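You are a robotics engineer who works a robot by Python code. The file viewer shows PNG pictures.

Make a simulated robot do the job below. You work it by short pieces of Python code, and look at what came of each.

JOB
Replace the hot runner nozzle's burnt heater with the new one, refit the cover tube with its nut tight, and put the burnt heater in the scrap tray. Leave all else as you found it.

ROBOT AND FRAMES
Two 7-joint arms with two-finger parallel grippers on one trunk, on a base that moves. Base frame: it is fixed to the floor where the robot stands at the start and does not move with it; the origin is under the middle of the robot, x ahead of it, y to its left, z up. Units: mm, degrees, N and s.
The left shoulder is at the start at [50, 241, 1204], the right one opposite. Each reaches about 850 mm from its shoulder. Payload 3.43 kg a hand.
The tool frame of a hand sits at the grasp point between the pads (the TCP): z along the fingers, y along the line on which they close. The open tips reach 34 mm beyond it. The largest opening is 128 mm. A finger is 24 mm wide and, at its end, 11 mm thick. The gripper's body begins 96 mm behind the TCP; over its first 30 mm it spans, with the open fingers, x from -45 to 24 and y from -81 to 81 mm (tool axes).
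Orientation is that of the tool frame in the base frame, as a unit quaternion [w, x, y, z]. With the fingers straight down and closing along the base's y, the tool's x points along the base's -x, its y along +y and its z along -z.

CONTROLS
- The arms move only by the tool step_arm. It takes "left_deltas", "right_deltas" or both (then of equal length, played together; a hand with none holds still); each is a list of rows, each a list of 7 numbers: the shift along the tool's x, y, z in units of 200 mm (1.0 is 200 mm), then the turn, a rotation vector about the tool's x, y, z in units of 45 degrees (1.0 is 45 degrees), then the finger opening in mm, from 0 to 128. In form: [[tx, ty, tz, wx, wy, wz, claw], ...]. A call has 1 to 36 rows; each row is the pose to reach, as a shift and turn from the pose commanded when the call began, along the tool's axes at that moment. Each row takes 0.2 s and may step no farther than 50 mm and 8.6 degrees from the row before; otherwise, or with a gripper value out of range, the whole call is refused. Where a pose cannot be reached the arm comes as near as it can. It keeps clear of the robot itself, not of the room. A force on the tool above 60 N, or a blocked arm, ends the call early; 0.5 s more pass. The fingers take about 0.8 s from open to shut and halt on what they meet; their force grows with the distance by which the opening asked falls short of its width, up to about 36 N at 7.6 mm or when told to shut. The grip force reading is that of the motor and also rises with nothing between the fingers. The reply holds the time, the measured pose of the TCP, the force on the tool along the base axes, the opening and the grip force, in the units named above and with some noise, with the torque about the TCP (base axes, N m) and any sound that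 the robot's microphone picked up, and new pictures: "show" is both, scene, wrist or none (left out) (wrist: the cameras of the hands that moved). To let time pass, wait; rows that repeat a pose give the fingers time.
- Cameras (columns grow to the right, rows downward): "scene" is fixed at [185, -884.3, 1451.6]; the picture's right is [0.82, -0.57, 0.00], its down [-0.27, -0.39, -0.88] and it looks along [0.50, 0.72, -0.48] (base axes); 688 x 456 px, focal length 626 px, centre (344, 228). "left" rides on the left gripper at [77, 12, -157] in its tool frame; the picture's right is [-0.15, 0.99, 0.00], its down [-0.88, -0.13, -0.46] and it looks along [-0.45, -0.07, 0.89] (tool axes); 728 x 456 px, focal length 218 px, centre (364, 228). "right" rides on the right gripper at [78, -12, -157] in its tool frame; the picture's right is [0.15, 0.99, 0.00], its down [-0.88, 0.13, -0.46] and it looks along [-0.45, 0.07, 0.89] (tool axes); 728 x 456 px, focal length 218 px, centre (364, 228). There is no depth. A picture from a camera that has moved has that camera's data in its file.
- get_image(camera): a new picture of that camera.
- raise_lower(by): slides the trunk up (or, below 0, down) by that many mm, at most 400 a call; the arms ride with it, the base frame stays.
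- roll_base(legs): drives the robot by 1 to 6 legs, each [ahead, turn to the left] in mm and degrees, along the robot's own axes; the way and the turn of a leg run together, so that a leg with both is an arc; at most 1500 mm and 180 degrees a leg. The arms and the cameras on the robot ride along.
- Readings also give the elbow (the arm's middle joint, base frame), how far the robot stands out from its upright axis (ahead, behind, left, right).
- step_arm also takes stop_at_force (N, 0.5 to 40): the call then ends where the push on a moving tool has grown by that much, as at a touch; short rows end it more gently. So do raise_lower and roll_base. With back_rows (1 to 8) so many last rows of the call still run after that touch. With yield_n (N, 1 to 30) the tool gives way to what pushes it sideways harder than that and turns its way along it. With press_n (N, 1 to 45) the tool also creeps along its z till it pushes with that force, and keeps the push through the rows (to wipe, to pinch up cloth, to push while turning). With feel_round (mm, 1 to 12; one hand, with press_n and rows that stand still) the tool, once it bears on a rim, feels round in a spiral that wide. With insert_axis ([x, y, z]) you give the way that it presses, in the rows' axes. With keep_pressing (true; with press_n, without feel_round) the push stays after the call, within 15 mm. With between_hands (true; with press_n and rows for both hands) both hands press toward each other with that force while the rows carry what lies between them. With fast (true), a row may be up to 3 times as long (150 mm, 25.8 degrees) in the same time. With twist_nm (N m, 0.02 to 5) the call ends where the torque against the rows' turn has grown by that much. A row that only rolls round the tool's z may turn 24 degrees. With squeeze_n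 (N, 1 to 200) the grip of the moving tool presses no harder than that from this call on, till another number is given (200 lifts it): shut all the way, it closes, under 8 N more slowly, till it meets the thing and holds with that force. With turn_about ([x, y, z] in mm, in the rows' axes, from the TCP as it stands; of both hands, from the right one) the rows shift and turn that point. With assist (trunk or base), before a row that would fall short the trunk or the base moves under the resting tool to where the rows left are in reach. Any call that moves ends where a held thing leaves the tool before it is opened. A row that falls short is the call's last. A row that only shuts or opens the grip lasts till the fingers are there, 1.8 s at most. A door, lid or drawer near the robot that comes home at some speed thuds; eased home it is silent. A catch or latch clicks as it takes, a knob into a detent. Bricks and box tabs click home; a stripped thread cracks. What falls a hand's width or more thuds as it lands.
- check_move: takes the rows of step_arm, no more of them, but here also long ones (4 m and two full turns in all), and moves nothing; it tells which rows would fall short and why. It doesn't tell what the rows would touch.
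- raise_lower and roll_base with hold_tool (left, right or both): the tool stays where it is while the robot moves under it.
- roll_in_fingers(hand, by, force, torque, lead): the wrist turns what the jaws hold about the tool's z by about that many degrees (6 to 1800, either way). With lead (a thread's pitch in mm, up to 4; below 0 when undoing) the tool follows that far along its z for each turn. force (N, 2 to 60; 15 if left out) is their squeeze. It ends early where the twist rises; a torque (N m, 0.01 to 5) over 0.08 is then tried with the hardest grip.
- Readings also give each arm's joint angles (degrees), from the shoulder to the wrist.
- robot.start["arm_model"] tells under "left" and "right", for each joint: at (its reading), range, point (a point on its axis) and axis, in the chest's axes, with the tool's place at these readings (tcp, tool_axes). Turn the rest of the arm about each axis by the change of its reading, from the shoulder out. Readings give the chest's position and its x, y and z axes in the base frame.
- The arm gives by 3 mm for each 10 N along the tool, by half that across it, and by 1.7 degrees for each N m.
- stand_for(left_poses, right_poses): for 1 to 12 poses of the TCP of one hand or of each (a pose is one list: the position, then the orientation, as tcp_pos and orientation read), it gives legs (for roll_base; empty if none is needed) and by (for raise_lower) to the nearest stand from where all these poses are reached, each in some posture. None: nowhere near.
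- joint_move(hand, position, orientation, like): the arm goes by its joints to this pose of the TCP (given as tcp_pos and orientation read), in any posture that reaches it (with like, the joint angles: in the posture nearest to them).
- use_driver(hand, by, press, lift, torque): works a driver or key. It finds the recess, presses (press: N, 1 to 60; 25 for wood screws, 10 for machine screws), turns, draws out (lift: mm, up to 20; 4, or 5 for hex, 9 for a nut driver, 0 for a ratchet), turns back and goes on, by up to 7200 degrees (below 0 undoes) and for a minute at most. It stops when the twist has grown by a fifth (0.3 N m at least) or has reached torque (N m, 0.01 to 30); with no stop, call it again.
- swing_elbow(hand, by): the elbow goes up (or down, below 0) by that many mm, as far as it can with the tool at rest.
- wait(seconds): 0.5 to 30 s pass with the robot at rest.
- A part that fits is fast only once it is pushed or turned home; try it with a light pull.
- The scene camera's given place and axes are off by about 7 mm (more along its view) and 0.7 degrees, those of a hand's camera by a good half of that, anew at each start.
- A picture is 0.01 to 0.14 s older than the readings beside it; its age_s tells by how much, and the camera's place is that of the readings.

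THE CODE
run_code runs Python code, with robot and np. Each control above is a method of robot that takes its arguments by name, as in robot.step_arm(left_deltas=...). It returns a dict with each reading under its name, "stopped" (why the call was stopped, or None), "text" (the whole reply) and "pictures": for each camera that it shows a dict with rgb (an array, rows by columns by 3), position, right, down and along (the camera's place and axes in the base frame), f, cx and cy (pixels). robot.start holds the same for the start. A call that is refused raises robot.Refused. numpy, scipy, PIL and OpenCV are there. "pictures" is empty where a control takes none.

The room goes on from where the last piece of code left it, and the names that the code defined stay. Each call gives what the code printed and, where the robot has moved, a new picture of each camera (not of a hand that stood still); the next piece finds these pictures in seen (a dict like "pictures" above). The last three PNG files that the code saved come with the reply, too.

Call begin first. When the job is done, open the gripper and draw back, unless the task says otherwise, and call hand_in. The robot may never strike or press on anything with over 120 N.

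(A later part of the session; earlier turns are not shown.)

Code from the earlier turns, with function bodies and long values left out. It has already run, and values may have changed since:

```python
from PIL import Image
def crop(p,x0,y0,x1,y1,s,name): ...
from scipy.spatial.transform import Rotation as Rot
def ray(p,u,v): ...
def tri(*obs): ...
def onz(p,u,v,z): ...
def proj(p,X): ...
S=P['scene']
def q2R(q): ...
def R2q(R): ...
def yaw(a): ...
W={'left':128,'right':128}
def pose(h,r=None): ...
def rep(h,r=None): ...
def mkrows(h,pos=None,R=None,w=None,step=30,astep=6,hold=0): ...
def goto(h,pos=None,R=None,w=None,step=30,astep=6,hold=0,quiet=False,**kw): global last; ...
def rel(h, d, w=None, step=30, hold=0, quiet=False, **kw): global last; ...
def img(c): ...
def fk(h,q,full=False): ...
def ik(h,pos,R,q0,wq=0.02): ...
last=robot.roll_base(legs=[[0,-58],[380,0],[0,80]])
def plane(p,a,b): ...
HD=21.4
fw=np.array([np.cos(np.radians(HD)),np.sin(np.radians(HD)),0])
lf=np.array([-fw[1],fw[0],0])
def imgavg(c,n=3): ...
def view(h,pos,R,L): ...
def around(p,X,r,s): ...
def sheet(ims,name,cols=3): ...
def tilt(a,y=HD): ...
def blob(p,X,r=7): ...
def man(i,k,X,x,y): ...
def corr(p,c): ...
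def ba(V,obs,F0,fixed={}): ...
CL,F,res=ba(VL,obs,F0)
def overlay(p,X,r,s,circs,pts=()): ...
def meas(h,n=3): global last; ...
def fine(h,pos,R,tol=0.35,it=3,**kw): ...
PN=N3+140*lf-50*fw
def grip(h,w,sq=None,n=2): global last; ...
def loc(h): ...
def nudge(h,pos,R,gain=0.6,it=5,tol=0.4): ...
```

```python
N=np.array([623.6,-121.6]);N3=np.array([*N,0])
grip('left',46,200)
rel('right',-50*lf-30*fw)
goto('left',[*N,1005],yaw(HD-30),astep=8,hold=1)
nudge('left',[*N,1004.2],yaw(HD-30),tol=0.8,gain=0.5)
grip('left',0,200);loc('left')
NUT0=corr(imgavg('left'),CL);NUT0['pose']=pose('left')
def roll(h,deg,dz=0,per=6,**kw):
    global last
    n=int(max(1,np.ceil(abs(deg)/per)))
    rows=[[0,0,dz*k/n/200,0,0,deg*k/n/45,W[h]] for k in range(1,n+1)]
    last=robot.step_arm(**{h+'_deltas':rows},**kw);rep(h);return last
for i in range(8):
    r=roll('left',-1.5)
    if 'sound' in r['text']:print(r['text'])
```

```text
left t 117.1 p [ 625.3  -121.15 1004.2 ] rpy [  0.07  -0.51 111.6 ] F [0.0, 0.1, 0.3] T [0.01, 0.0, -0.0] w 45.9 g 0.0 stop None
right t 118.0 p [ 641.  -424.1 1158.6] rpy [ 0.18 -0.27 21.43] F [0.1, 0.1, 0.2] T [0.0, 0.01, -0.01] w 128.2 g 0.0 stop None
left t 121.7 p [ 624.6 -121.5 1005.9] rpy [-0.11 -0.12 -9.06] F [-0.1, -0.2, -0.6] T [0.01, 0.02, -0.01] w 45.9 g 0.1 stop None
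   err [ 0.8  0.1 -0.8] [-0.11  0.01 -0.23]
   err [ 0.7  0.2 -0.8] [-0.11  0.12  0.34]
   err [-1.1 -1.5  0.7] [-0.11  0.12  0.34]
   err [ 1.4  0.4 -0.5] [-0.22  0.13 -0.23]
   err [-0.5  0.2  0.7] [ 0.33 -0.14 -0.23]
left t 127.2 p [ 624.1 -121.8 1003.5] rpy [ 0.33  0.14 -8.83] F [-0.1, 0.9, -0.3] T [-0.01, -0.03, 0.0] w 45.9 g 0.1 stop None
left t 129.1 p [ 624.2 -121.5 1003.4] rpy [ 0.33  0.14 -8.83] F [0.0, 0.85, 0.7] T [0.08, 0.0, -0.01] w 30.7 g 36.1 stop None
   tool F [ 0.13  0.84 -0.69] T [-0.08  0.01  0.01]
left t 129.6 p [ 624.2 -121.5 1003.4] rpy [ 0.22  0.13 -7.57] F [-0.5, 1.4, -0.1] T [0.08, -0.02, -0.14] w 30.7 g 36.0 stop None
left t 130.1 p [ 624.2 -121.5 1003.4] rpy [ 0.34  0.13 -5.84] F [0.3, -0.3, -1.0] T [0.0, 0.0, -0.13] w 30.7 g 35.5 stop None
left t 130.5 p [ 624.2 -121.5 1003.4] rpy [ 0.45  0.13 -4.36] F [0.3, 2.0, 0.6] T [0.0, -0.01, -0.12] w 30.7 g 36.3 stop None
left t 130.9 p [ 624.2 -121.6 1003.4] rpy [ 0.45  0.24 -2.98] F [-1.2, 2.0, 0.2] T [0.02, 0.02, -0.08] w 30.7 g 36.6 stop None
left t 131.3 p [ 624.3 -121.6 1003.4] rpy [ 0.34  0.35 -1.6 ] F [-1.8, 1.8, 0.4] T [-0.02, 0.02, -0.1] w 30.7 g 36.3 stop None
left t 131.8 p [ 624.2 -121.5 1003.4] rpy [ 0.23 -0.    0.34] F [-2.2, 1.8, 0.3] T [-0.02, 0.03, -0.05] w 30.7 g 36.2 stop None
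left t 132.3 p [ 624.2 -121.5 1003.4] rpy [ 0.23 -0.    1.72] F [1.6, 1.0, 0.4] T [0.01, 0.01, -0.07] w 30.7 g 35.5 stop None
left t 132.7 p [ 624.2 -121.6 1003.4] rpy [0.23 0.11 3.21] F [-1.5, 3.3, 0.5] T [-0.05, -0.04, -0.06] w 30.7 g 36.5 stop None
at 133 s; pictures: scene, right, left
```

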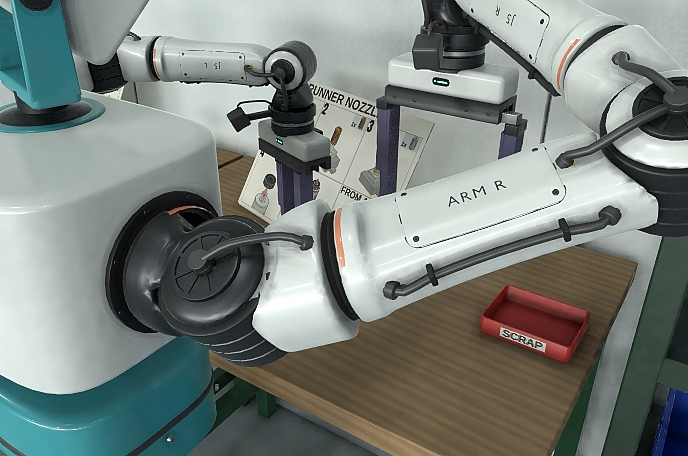

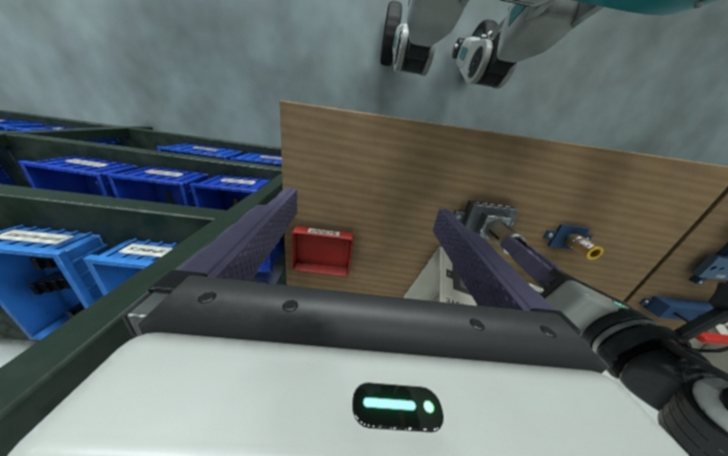

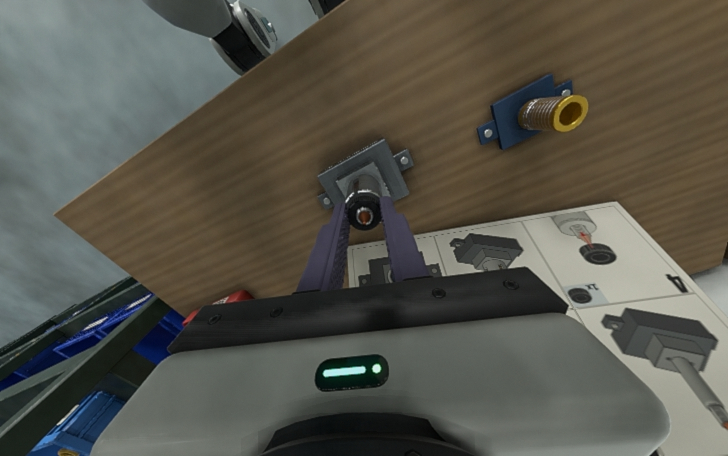

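```python
turned=12
for i in range(4):
    r=roll('left',-45,dz=-0.2,per=9);turned+=45
    meas('left',2);rep('left')
print(last['left_joint angles'])
```

```text
left t 134.0 p [ 624.3 -121.8 1003.6] rpy [ 0.22 -0.35 48.41] F [1.3, -0.3, 0.6] T [0.05, -0.01, 0.0] w 30.7 g 36.0 stop None
left t 135.0 p [ 624.3 -121.8 1003.6] rpy [ 0.22 -0.35 48.41] F [-0.1, 0.3, 0.45] T [-0.03, 0.02, 0.04] w 30.7 g 35.9 stop None
left t 136.3 p [ 624.6 -121.8 1003.8] rpy [ 0.24 -0.25 93.32] F [0.1, 0.9, 0.2] T [-0.03, -0.06, -0.01] w 30.7 g 36.2 stop None
left t 137.3 p [ 624.6 -121.8 1003.8] rpy [ 0.16 -0.17 93.24] F [0.7, 0.0, -0.25] T [0.04, -0.01, 0.01] w 30.7 g 35.8 stop None
left t 138.6 p [ 625.4 -122.3 1005.2] rpy [ -0.03  -0.25 138.53] F [1.3, 1.5, 1.0] T [-0.02, -0.01, -0.02] w 30.7 g 36.2 stop None
left t 139.6 p [ 625.4  -122.35 1005.2 ] rpy [ -0.03  -0.25 138.53] F [2.05, 2.15, 0.0] T [-0.03, -0.02, -0.0] w 30.5 g 35.6 stop None
left t 140.9 p [ 625.5 -122.1 1005.4] rpy [  -0.24   -0.22 -176.79] F [2.4, 3.1, 0.8] T [-0.02, -0.01, -0.03] w 30.5 g 35.8 stop None
left t 141.9 p [ 625.45 -122.1  1005.4 ] rpy [  -0.23   -0.11 -176.79] F [1.95, 1.85, 0.05] T [-0.06, -0.02, -0.03] w 30.5 g 35.8 stop None
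[103.9, 16.9, -99.7, 88.6, -76.5, 85.1, 52.0]
at 142 s; pictures: scene, left
```

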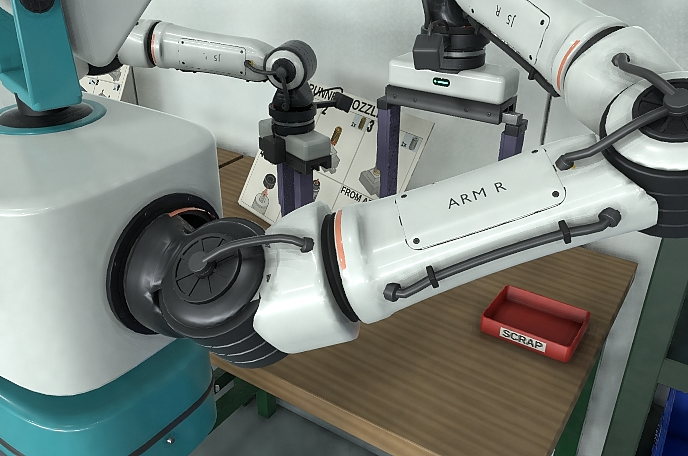

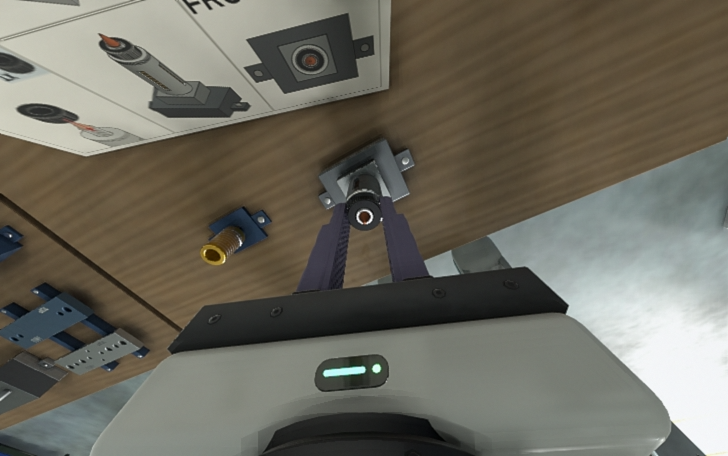

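```python
N=np.array([624.2,-121.7]);N3=np.array([*N,0])
grip('left',42)
roll('left',162,per=18)
nudge('left',[*N,1005],yaw(HD),tol=0.8,gain=0.5)
grip('left',0,200);loc('left')
last=robot.roll_in_fingers(hand='left',by=-360,force=20,lead=-2)
print(last['text']);rep('left')
p=corr(imgavg('left'),CL)
sheet([around(q,[*N,975],35,8)[0] for q in (NUT0,p)],'a.png',2)
```

```text
left t 143.8 p [ 623.4 -123.5 1003.9] rpy [  -0.23   -0.11 -176.79] F [0.5, -0.35, 0.6] T [-0.02, 0.01, 0.0] w 41.4 g 0.1 stop None
left t 146.0 p [ 622.7 -123.1 1003.8] rpy [ 0.32 -0.18 21.2 ] F [-0.4, 0.7, 0.0] T [-0.03, 0.03, 0.0] w 41.4 g 0.1 stop None
   err [ 1.1 -0.7  0.8] [0.3  0.29 0.05]
   err [-1.9 -1.6 -0.4] [ 0.02 -0.11  0.16]
   err [ 0.4 -0.5  0.8] [ 0.02 -0.11  0.16]
   err [ 0.5 -0.4  0.8] [ 0.02 -0.11  0.16]
   err [-0.7 -0.8 -1.3] [ 0.02 -0.11 -0.08]
left t 151.0 p [ 624.9 -120.9 1006.3] rpy [ 0.02  0.11 21.32] F [0.4, 0.3, 0.0] T [0.01, 0.06, 0.01] w 41.4 g 0.1 stop None
left t 153.0 p [ 624.7 -120.5 1006.9] rpy [ 0.02  0.11 21.09] F [-0.6, 2.7, 0.4] T [0.1, 0.04, 0.02] w 30.6 g 36.2 stop None
   tool F [-0.41  2.74 -0.4 ] T [-0.11  0.   -0.02]
time: 175.6
left_tcp_pos: [625.0, -121.7, 1007.9]
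left_orientation: [0.001, 0.994, 0.107, 0.002]
left_contact_force: [0.3, -0.8, -0.3]
left_mean force: [-0.07, -0.13, 0.14]
left_wrist_torque: [0.0, 0.02, -0.01]
left_width: 47.9
left_grip_force: 0.0
left_joint angles: [99.1, 17.7, -92.7, 88.8, -81.4, 90.1, 62.0]
left_elbow: [412.8, 96.0, 1241.2]
right_tcp_pos: [641.7, -425.2, 1158.3]
right_orientation: [0.002, -0.185, 0.983, 0.0]
right_contact_force: [0.7, 0.5, -0.1]
right_mean force: [-0.04, -0.31, -0.13]
right_wrist_torque: [-0.04, 0.0, -0.02]
right_width: 128.2
right_grip_force: 0.1
right_joint angles: [127.5, 55.5, -96.6, 110.9, -61.2, 104.8, -122.1]
right_elbow: [570.0, -707.8, 1308.5]
trunk travel left (down, up): [-364.0, 37.0]
robot x, y, heading: [204.9, -325.5, 21.4]
stands out: [563.0, 280.0, 374.0, 549.0]
chest position: [205.7, -325.5, 1192.2]
chest axes: [[0.9317, 0.3632, 0.0], [-0.3632, 0.9317, 0.0], [0.0, 0.0, 1.0]]
fingers rolled: -360.0
strokes: 3
left t 175.6 p [ 625.  -121.7 1007.9] rpy [   0.14    0.22 -167.71] F [0.3, -0.8, -0.3] T [0.0, 0.02, -0.01] w 47.9 g 0.0 stop None
at 176 s; pictures: scene, left, a.png
```

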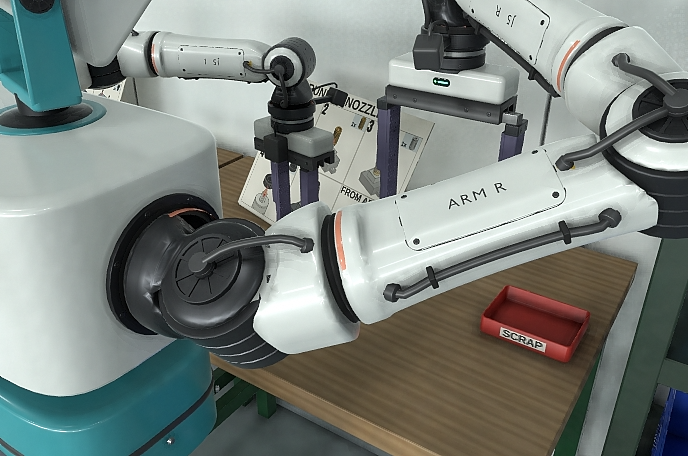

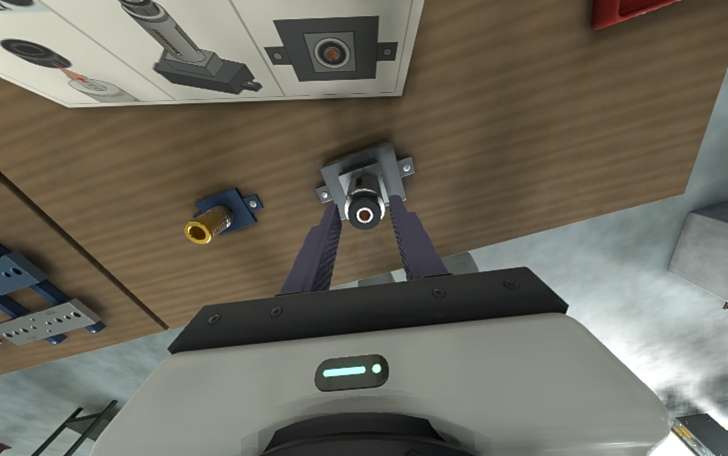

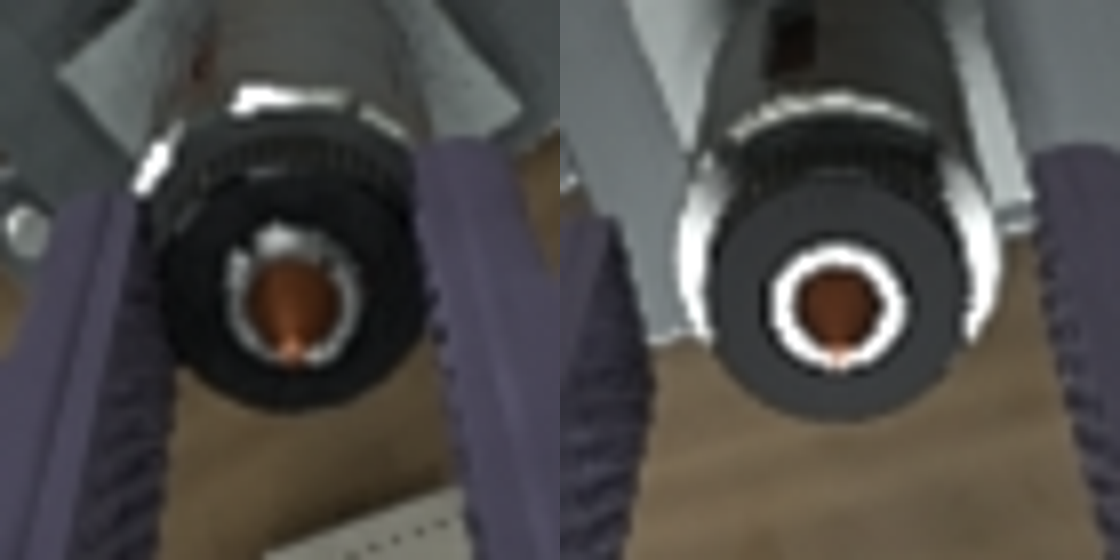

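```python
turned+=360
last=robot.roll_in_fingers(hand='left',by=-720,force=20,lead=-2)
def short(r):
    print('\n'.join(l for l in r['text'].split('\n') if not l.startswith(('left_','right_','chest','stands','robot x','trunk','time'))))
short(last);rep('left')
p=corr(imgavg('left'),CL)
sheet([around(q,[*N,978],35,8)[0] for q in (NUT0,p)],'a.png',2)
```

```text
fingers rolled: -720.0
strokes: 6
left t 234.6 p [ 624.5 -121.5 1012.4] rpy [   0.1     0.91 -167.03] F [1.1, -0.3, 0.3] T [0.0, -0.02, 0.02] w 47.8 g 0.1 stop None
at 235 s; pictures: scene, left, a.png
```

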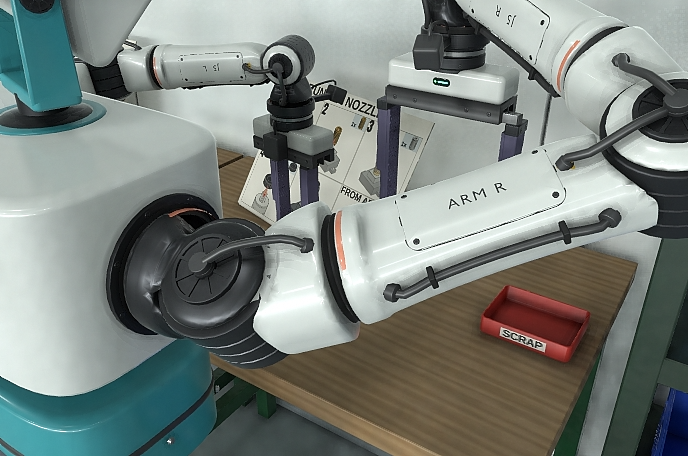

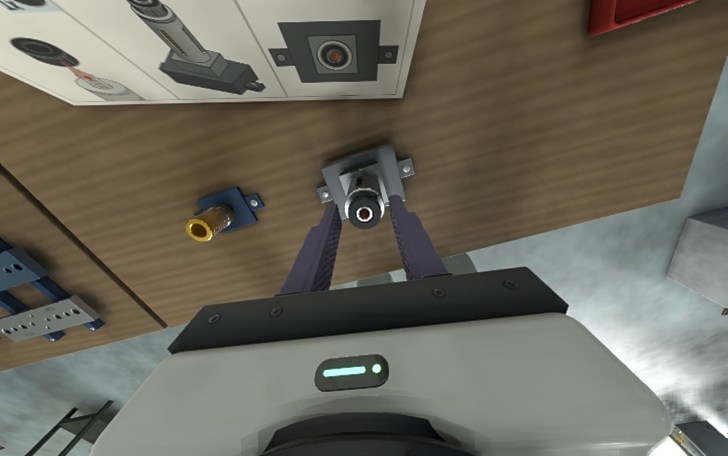

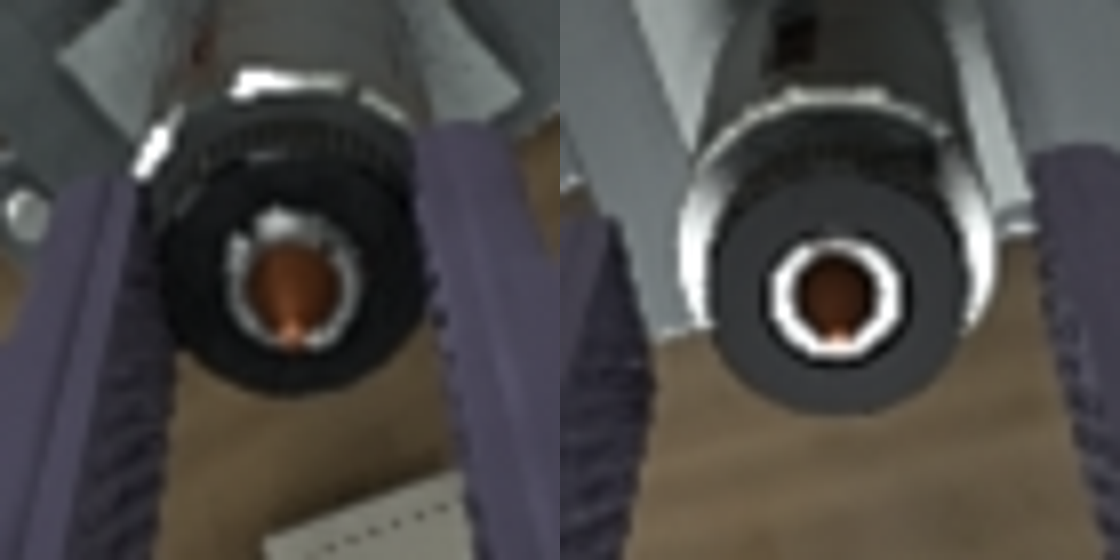

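```python
turned+=720
W['left']=48
rel('left',[0,0,45])
roll('left',171,per=18)
goto('left',[*N,1060],yaw(HD))
last=robot.raise_lower(by=-120,hold_tool='left');short(last);rep('left');rep('right')
print(last['left_joint angles'],last['chest position'])
S1=imgavg('scene')
sheet([Image.fromarray(q['rgb']).crop((266,205,326,285)).resize((600,800),Image.BICUBIC) for q in (S,S1)],'a.png',2)
```

```text
left t 235.4 p [ 622.6 -120.7 1057.8] rpy [   0.12    1.02 -167.03] F [-0.3, 0.0, 0.6] T [0.01, -0.01, 0.02] w 47.8 g 0.1 stop None
left t 237.9 p [ 623.8 -120.6 1055.7] rpy [-0.4  -0.86 21.9 ] F [-0.1, -0.6, -0.6] T [-0.01, -0.02, 0.03] w 47.8 g 0.0 stop None
left t 238.4 p [ 625.6 -123.1 1061.7] rpy [ 0.38  0.16 21.56] F [0.1, 0.3, 0.0] T [-0.03, 0.03, -0.03] w 47.8 g 0.0 stop None

left t 240.7 p [ 625.2 -122.5 1061.9] rpy [ 0.38  0.16 21.56] F [-0.4, -0.4, -0.6] T [0.0, 0.03, -0.03] w 47.8 g 0.1 stop None
right t 240.7 p [ 641.6 -425.3 1038.8] rpy [-0.04 -0.23 21.32] F [0.5, 0.3, 0.5] T [0.0, -0.02, -0.03] w 128.2 g 0.1 stop None
[109.4, 11.3, -76.0, 72.9, -75.9, 112.3, -113.0] [204.4, -325.7, 1074.6]
at 241 s; pictures: scene, right, left, a.png
```

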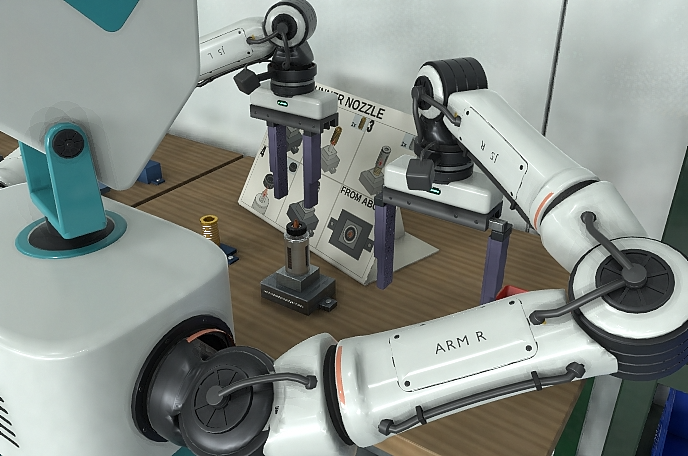

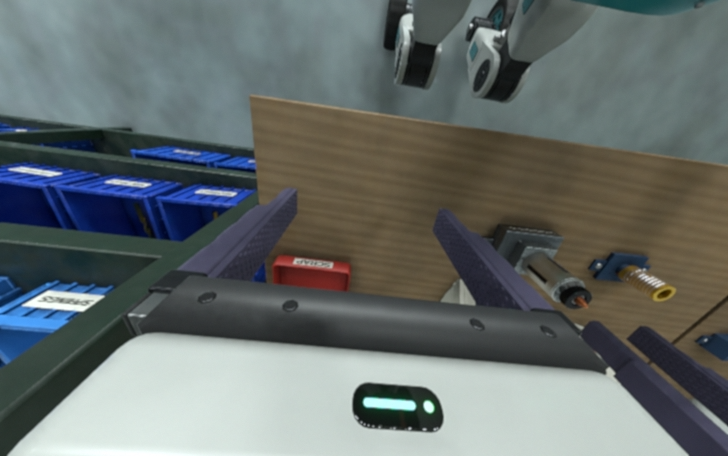

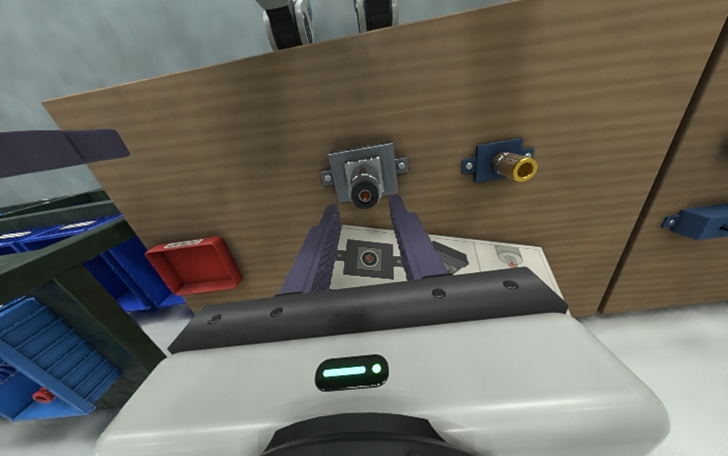

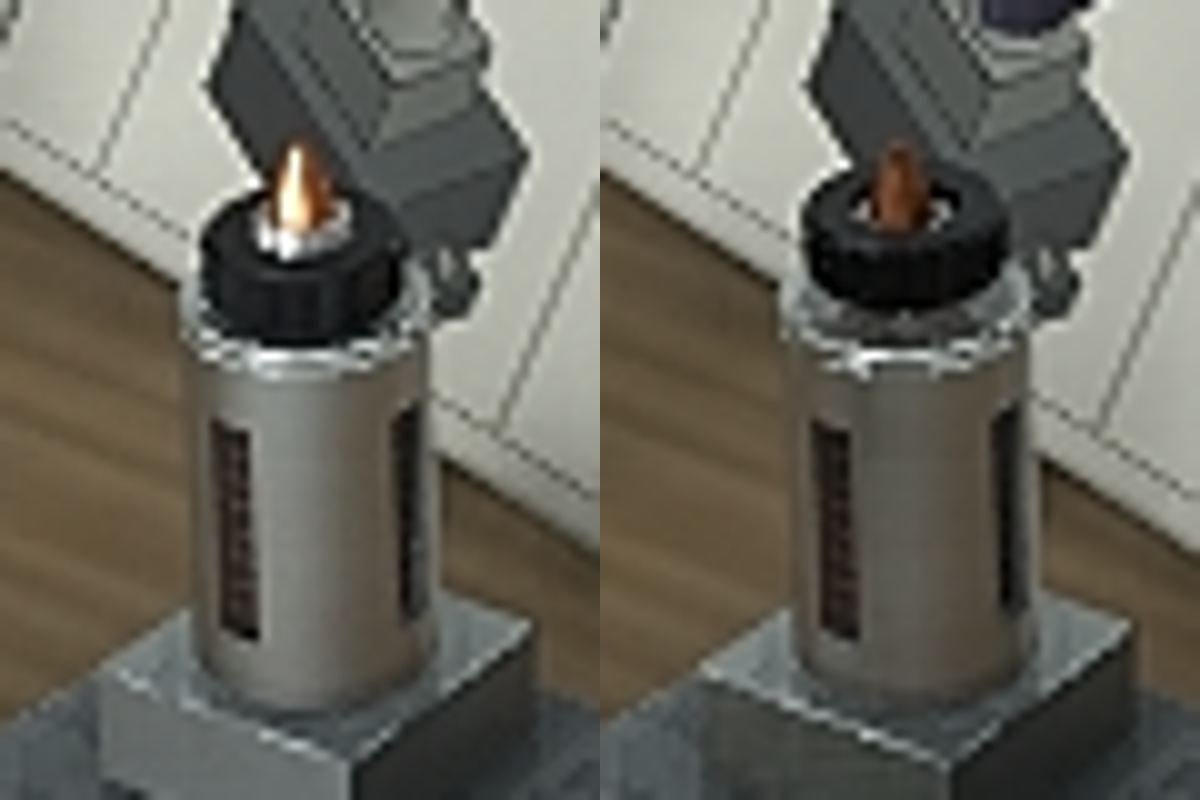

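```python
last=robot.raise_lower(by=45,hold_tool='left');short(last)
goto('left',[*N,1030],yaw(HD),hold=1)
goto('left',[*N,1007],yaw(HD),step=5,hold=1)
nudge('left',[*N,1007],yaw(HD),tol=0.8,gain=0.5)
last=robot.roll_in_fingers(hand='left',by=-1080,force=20,lead=-1.5)
short(last);rep('left')
def sc(names='a.png',box=(266,195,326,275),ref=None):
    q=imgavg('scene');ims=[Image.fromarray(x['rgb']).crop(box).resize(((box[2]-box[0])*8,(box[3]-box[1])*8),Image.BICUBIC) for x in (ref or S,q)]
    sheet(ims,names,2);return q
sc()
```

```text
left t 242.9 p [ 626.6 -123.1 1032.3] rpy [-0.13 -0.09 21.56] F [-0.1, 1.5, 0.0] T [-0.01, -0.03, -0.02] w 47.8 g 0.0 stop None
left t 244.6 p [ 622.7 -119.8 1005.2] rpy [-0.04 -0.23 20.98] F [-0.8, 0.1, 0.0] T [-0.03, 0.0, -0.03] w 47.8 g 0.0 stop None
   err [ 1.4 -2.5  0.7] [-0.04  0.23 -0.42]
   err [0.3 0.9 0.4] [-0.04  0.23  0.05]
   err [-0.4 -0.4 -0.9] [ 0.27 -0.18  0.05]
   err [ 0.3  0.8 -1. ] [ 0.27 -0.18  0.05]
   err [-0.5  0.   0.7] [-0.04  0.23  0.05]
left t 250.2 p [ 624.7 -121.7 1006.3] rpy [-0.04 -0.23 21.45] F [0.6, -0.6, -0.1] T [0.01, -0.01, 0.03] w 47.8 g 0.0 stop None
fingers rolled: -290.0
strokes: 2
stopped: it has come off its thread and is still held
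left t 260.0 p [ 624.5 -120.7 1010.6] rpy [ -0.06  -0.15 -48.67] F [0.0, 1.2, 0.1] T [0.0, 0.0, 0.02] w 30.8 g 17.8 stop it has come off its thread and is still held
at 260 s; pictures: scene, right, left, a.png
```

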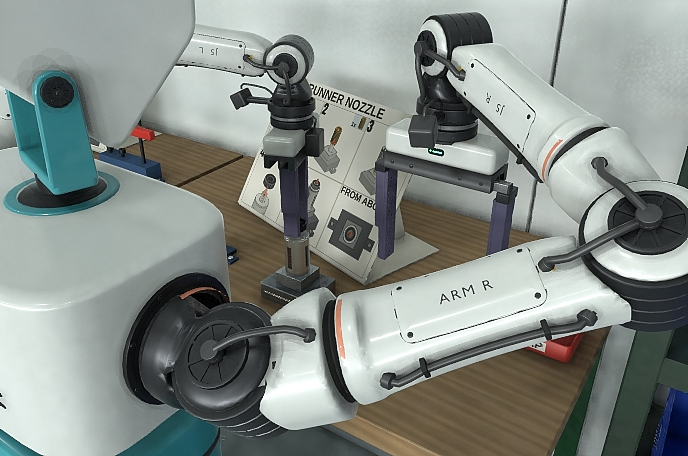

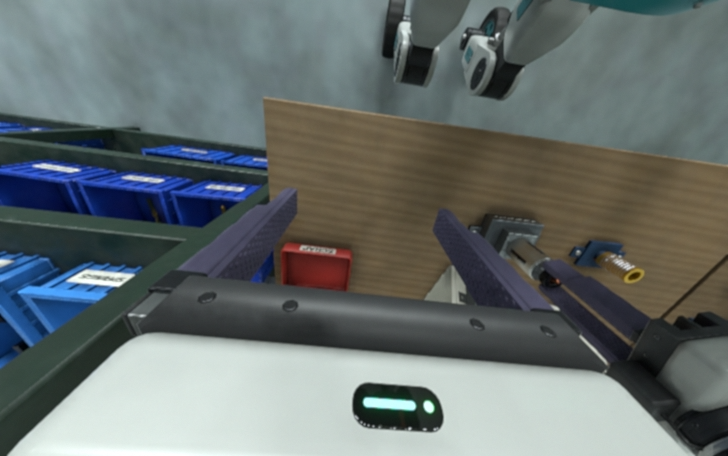

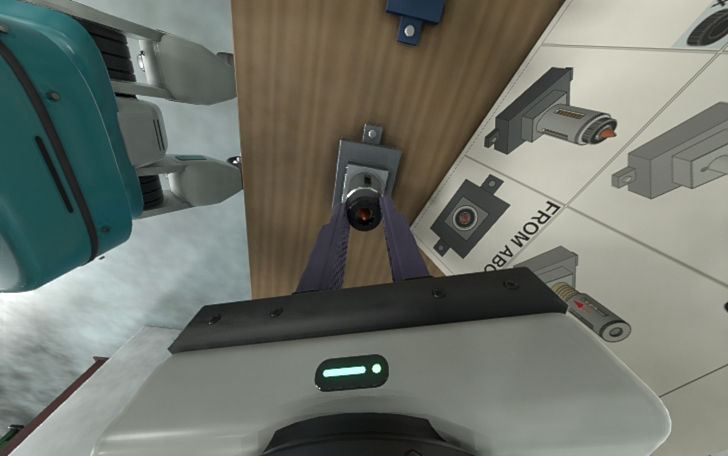

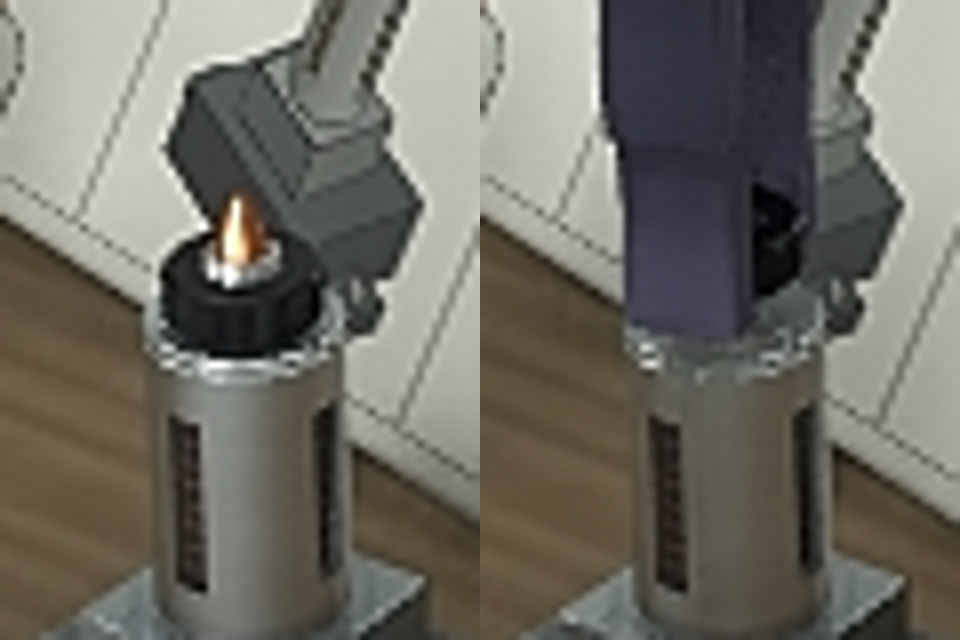

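```python
W['left']=0
NUT1=corr(imgavg('left'),CL);NUT1['pose']=pose('left')
r=rel('left',[0,0,30],step=2,stop_at_force=5,squeeze_n=20)
if not r['stopped']:
    rel('left',[0,0,20])
    goto('left',[*N,1062],yaw(HD),astep=8)
    NUT2=corr(imgavg('left'),CL);NUT2['pose']=pose('left')
sc(box=(266,175,326,255))
```

```text
left t 263.7 p [ 623.2 -121.9 1041.7] rpy [ -0.06  -0.15 -48.67] F [0.0, -0.4, -1.8] T [0.0, 0.04, 0.0] w 30.8 g 18.2 stop None
left t 264.4 p [ 623.4 -122.2 1061.9] rpy [ -0.06  -0.15 -48.77] F [0.3, 1.4, -0.2] T [0.02, -0.04, -0.02] w 30.8 g 17.0 stop None
left t 265.7 p [ 625.4 -122.7 1062. ] rpy [ -0.13   0.09 -21.79] F [-0.9, 0.6, -0.9] T [-0.02, -0.01, 0.02] w 30.8 g 17.6 stop None
at 266 s; pictures: scene, left, a.png
```

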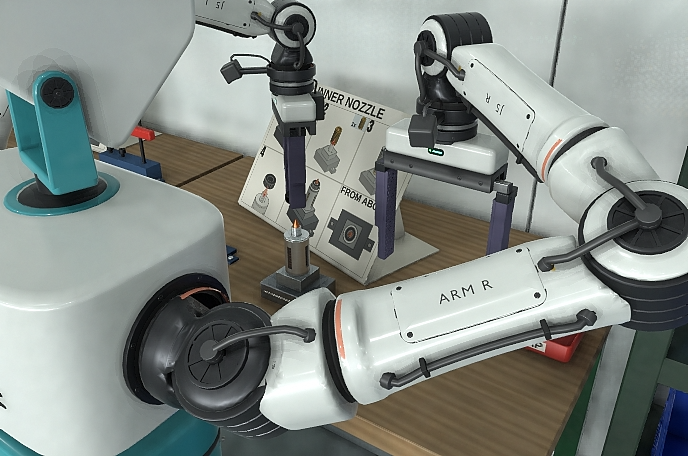

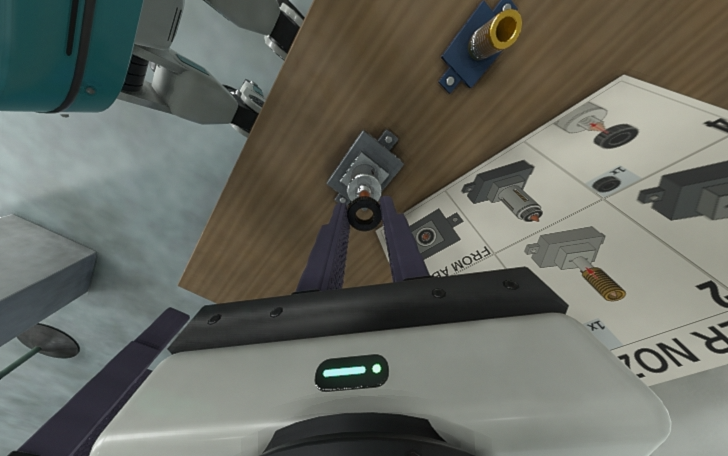

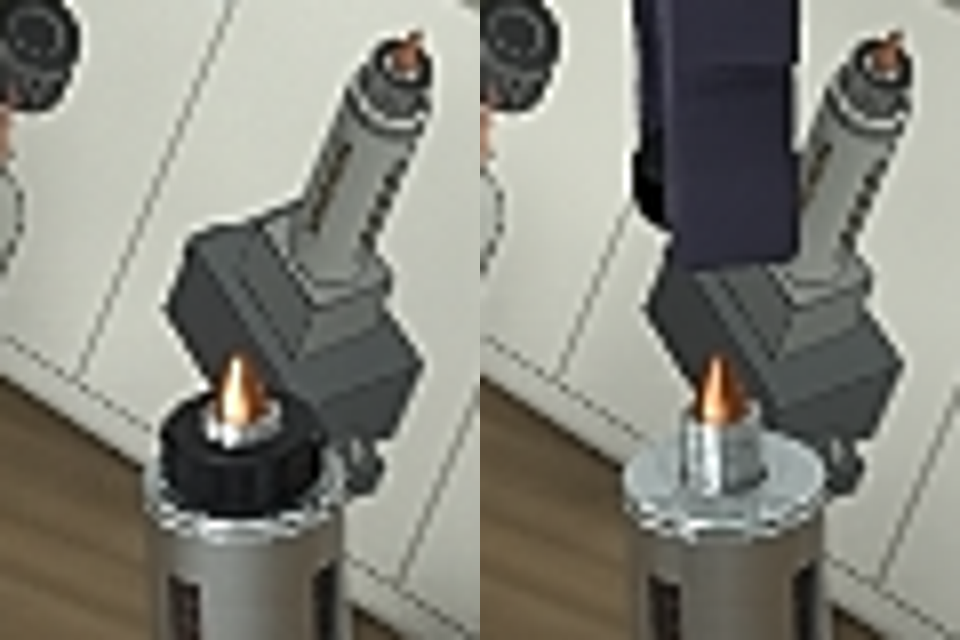

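```python
print(last['left_joint angles']);short(last)
if last['left_joint angles'][6]>150: roll('left',316.8,per=15)
print(last['left_joint angles'])
NUT2=corr(imgavg('left'),CL);NUT2['pose']=pose('left')
goto('left',PN+[0,0,1055],yaw(HD))
goto('left',PN+[0,0,897],yaw(HD),hold=1)
nudge('left',PN+[0,0,895],yaw(HD),tol=1.2,gain=0.5,it=3)
rel('left',[0,0,-16],step=0.7,stop_at_force=2.5)
meas('left');rep('left')
```

```text
[148.1, -4.5, -146.2, 79.0, -14.4, 72.2, 172.8]
left hand out of reach, approached as far as the arm can: row 4 (row 4: joint 3, 7 at its end (1 is at the shoulder); short by 0.0 mm and 4.0 degrees)
left joints allow a turn about the tool's z of: [360.0, 0.0]
left t 270.4 p [ 624.8 -121.8 1062.7] rpy [-0.2   0.15 21.32] F [0.2, -0.8, -0.5] T [0.0, -0.02, -0.01] w 30.8 g 17.6 stop None
[112.8, 14.8, -89.1, 79.2, -69.2, 100.3, -113.5]
left t 272.1 p [ 525.3   -6.7 1054.7] rpy [ 0.02  0.11 21.68] F [1.1, -0.2, -0.1] T [0.04, 0.01, -0.01] w 30.8 g 17.1 stop None
left t 273.7 p [527.   -8.4 896.2] rpy [ 0.05 -0.36 21.09] F [0.0, 0.3, 0.6] T [0.04, 0.0, 0.01] w 30.8 g 17.7 stop None
   err [-0.74  0.6  -1.6 ] [ 0.16  0.38 -0.31]
   err [-0.64  0.5  -0.7 ] [-0.13  0.09  0.28]
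   err [-0.24 -2.    0.3 ] [-0.07 -0.25 -0.08]
left t 277.1 p [526.9  -5.9 894.7] rpy [-0.07  0.25 21.32] F [-0.4, 0.1, -0.2] T [0.0, 0.0, 0.01] w 30.8 g 17.5 stop None
left t 281.3 p [527.2  -7.2 884.3] rpy [-0.09  0.13 21.32] F [-1.1, 0.9, 1.1] T [0.05, 0.01, 0.03] w 30.8 g 17.6 stop stopped in row 19 (left hand): the force on the tool changed by as much as was asked; the commanded pose now lies on the row's line, as far along as the tool got
left t 282.8 p [528.6   -7.07 884.4 ] rpy [-0.08  0.17 21.32] F [-0.5, 0.13, 0.13] T [0.0, -0.02, -0.01] w 30.8 g 17.3 stop None
at 283 s; pictures: scene, left
```

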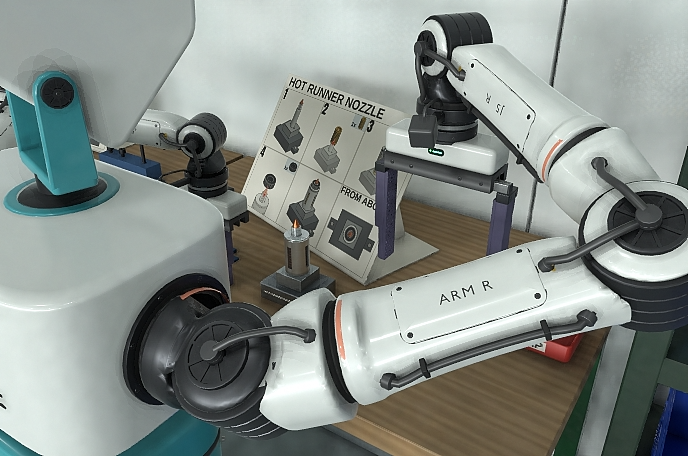

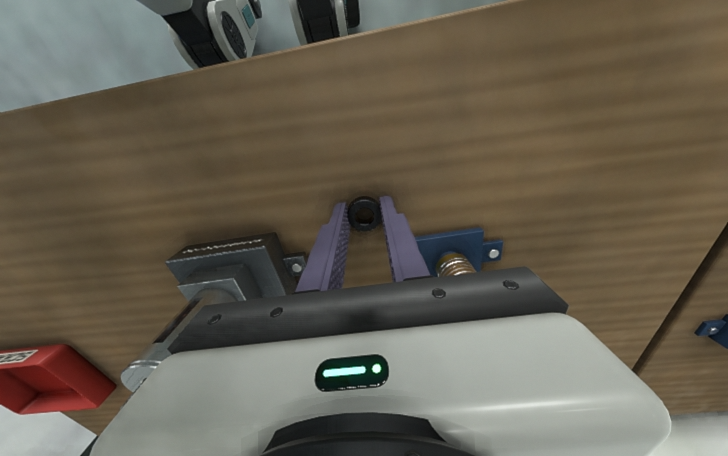

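```python
NUTP=pose('left')
NUT3=corr(imgavg('left'),CL);NUT3['pose']=pose('left')
grip('left',50,n=5)
NUT4=corr(imgavg('left'),CL);NUT4['pose']=pose('left')
rel('left',[0,0,40],step=10)
rel('left',[0,0,130],w=62,squeeze_n=200)
goto('left',[*N,1050],yaw(HD),hold=1)
nudge('left',[*N,1045],yaw(HD),tol=1.2,gain=0.5,it=3)
TB0=corr(imgavg('left'),CL);TB0['pose']=pose('left')
rel('left',[0,0,-70],step=5,stop_at_force=5)
nudge('left',[*N,975],yaw(HD),tol=0.8,gain=0.5,it=4)
sheet([around(NUT3,[*PN[:2],860],35,8)[0],around(NUT4,[*PN[:2],860],35,8)[0],around(TB0,[*N,968],35,8)[0],around(corr(imgavg('left'),CL),[*N,968],35,8)[0]],'a.png',2)
```

```text
left t 285.4 p [528.6  -7.  884.4] rpy [-0.09  0.13 21.32] F [0.15, 0.5, -0.25] T [-0.04, -0.02, 0.02] w 49.9 g 0.0 stop None
left t 286.9 p [527.7  -6.9 924.5] rpy [-0.09  0.13 21.32] F [0.3, 0.0, 0.4] T [0.01, 0.0, 0.0] w 49.9 g 0.2 stop None
left t 288.3 p [ 527.4   -9.7 1054.5] rpy [-0.2   0.15 21.32] F [0.5, -0.7, 0.5] T [-0.01, 0.03, -0.03] w 62.0 g 0.1 stop None
left t 289.9 p [ 623.9 -119.7 1049.9] rpy [ 0.04  0.23 21.32] F [-0.6, 0.5, -0.1] T [-0.07, 0.05, 0.0] w 62.0 g 0.1 stop None
   err [ 0.4  0.5 -1.6] [ 0.45  0.09 -0.08]
   err [ 1.  -1.  -0.1] [ 0.45  0.09 -0.08]
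   err [-0.2 -0.2  0.3] [-0.23 -0.04 -0.08]
left t 292.9 p [ 624.4 -121.5 1044.7] rpy [-0.23  0.04 21.32] F [0.0, 0.5, -0.6] T [-0.01, 0.02, -0.03] w 62.0 g 0.1 stop None
left t 296.3 p [ 625.7 -121.4  975.4] rpy [-0.23  0.04 21.32] F [1.1, 0.6, 0.6] T [0.0, -0.03, 0.01] w 62.0 g 0.0 stop None
   err [-0.1 -1.2 -0.5] [-0.23 -0.04 -0.08]
   err [ 0.  -1.1 -0.4] [-0.23 -0.04 -0.08]
   err [0.6 1.  0.3] [0.09 0.13 0.28]
   err [-1.9  0.   0.3] [0.09 0.13 0.28]
left t 300.5 p [ 626.1 -121.7  974.7] rpy [ 0.09 -0.13 21.68] F [0.0, 0.4, 0.6] T [0.04, 0.0, 0.01] w 62.0 g 0.1 stop None
at 301 s; pictures: scene, left, a.png
```

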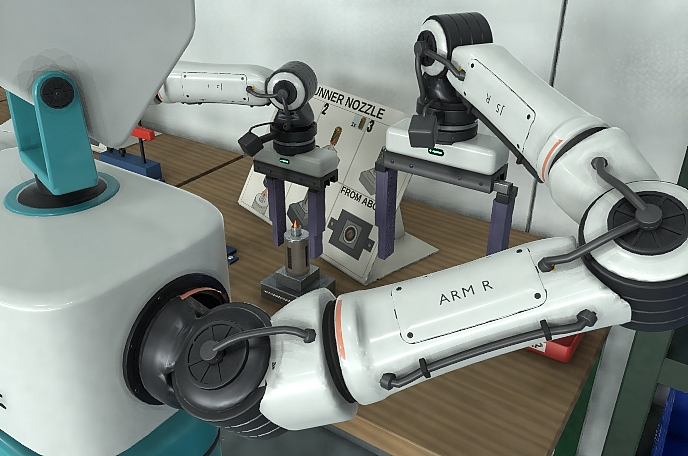

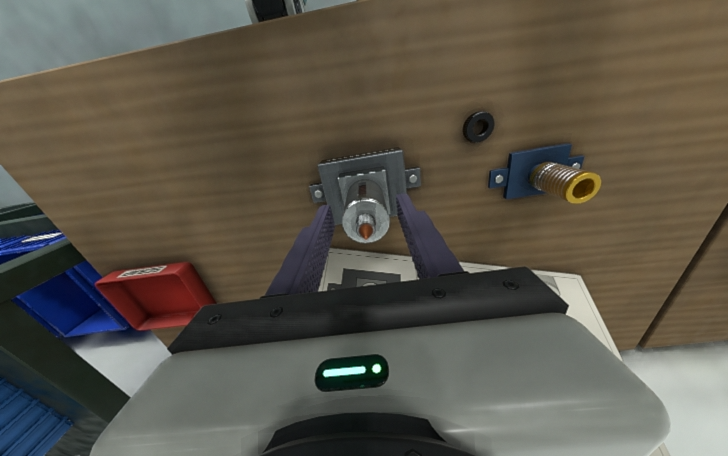

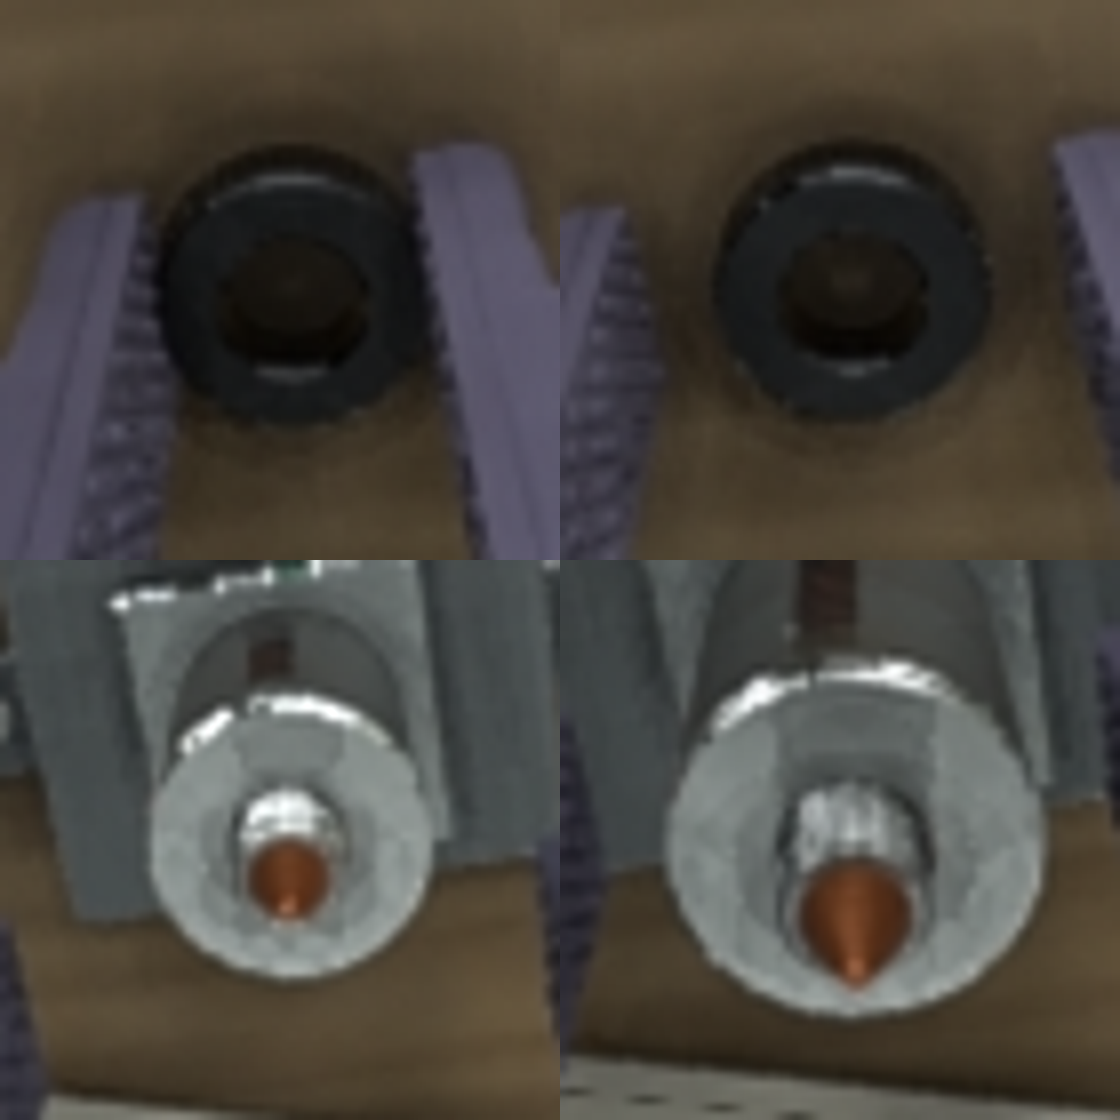

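```python
nudge('left',[*N,975],yaw(HD),tol=0.9,gain=0.3,it=4)
grip('left',0,25,n=3);loc('left')
TB1=corr(imgavg('left'),CL);TB1['pose']=pose('left')
r=rel('left',[0,0,12],step=1.5,stop_at_force=8)
sc()
```

```text
err [-1.   0.  -0.8] [0.09 0.13 0.28]
   err [-1.   0.  -0.7] [0.09 0.13 0.28]
   err [-1.   0.  -0.7] [0.09 0.13 0.28]
   err [ 1.5  1.2 -0.4] [ 0.07  0.25 -0.31]
left t 304.5 p [ 622.7 -122.9  975.4] rpy [ 0.07 -0.25 21.09] F [0.9, -0.6, 0.1] T [-0.02, 0.01, 0.02] w 62.0 g 0.0 stop None
left t 307.7 p [ 623.6 -121.5  974.4] rpy [-0.05  0.36 21.09] F [-0.05, 0.4, 0.3] T [-0.04, 0.05, 0.0] w 40.7 g 23.3 stop None
   tool F [-0.1   0.39 -0.3 ] T [0.02 0.06 0.  ]
left t 309.6 p [ 625.3 -120.8  985.9] rpy [ 0.04  0.23 21.09] F [0.7, 0.8, -2.1] T [0.02, 0.0, 0.02] w 40.7 g 24.5 stop None
at 310 s; pictures: scene, left, a.png
```

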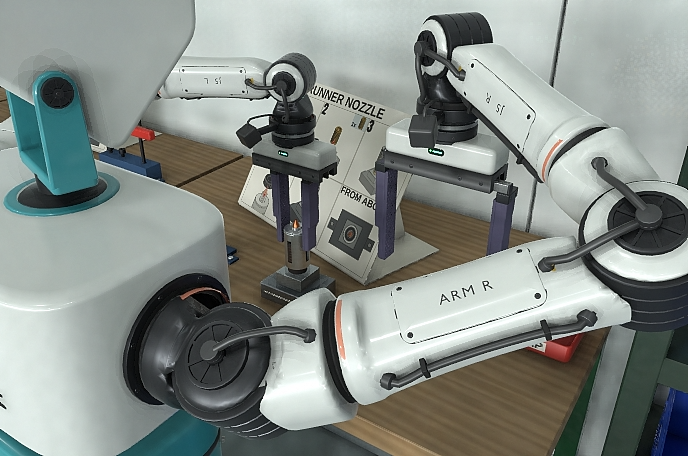

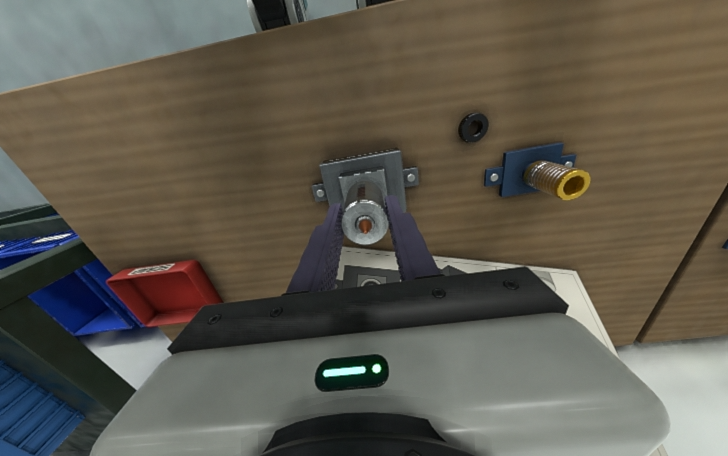

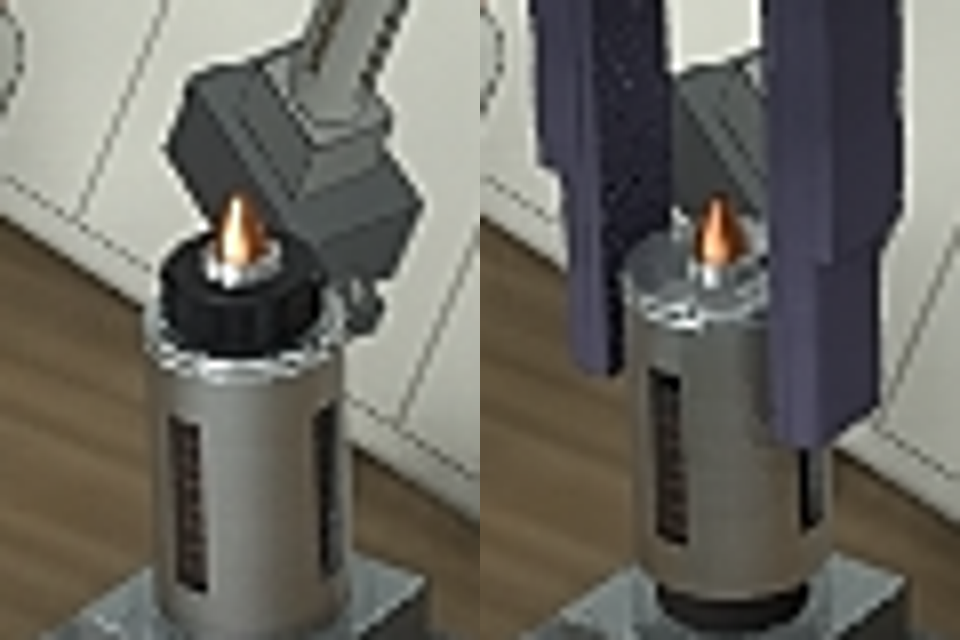

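```python
r=rel('left',[0,0,50],step=3,stop_at_force=8)
if not r['stopped']:
    r=rel('left',[0,0,48],step=4,stop_at_force=8)
short(last);print(last['left_joint angles'])
meas('left');rep('left')
S2=sc(box=(266,175,326,285))
```

```text
left t 313.4 p [ 622.9 -122.3 1036.7] rpy [-0.07  0.25 21.09] F [0.9, -0.7, -1.6] T [-0.02, 0.01, 0.01] w 40.7 g 23.9 stop None
left t 316.2 p [ 623.8 -122.4 1085.2] rpy [ 0.04  0.23 21.09] F [-0.9, 0.5, -2.0] T [0.0, -0.01, 0.01] w 40.7 g 24.2 stop None
left joints allow a turn about the tool's z of: [60.0, -310.0]
[114.1, 13.8, -87.1, 76.4, -68.6, 103.5, -114.4]
left t 317.8 p [ 623.9  -122.43 1084.83] rpy [ 0.04  0.23 21.09] F [0.0, -0.37, -1.93] T [-0.0, 0.0, -0.01] w 40.7 g 24.1 stop None
at 318 s; pictures: scene, left, a.png
```

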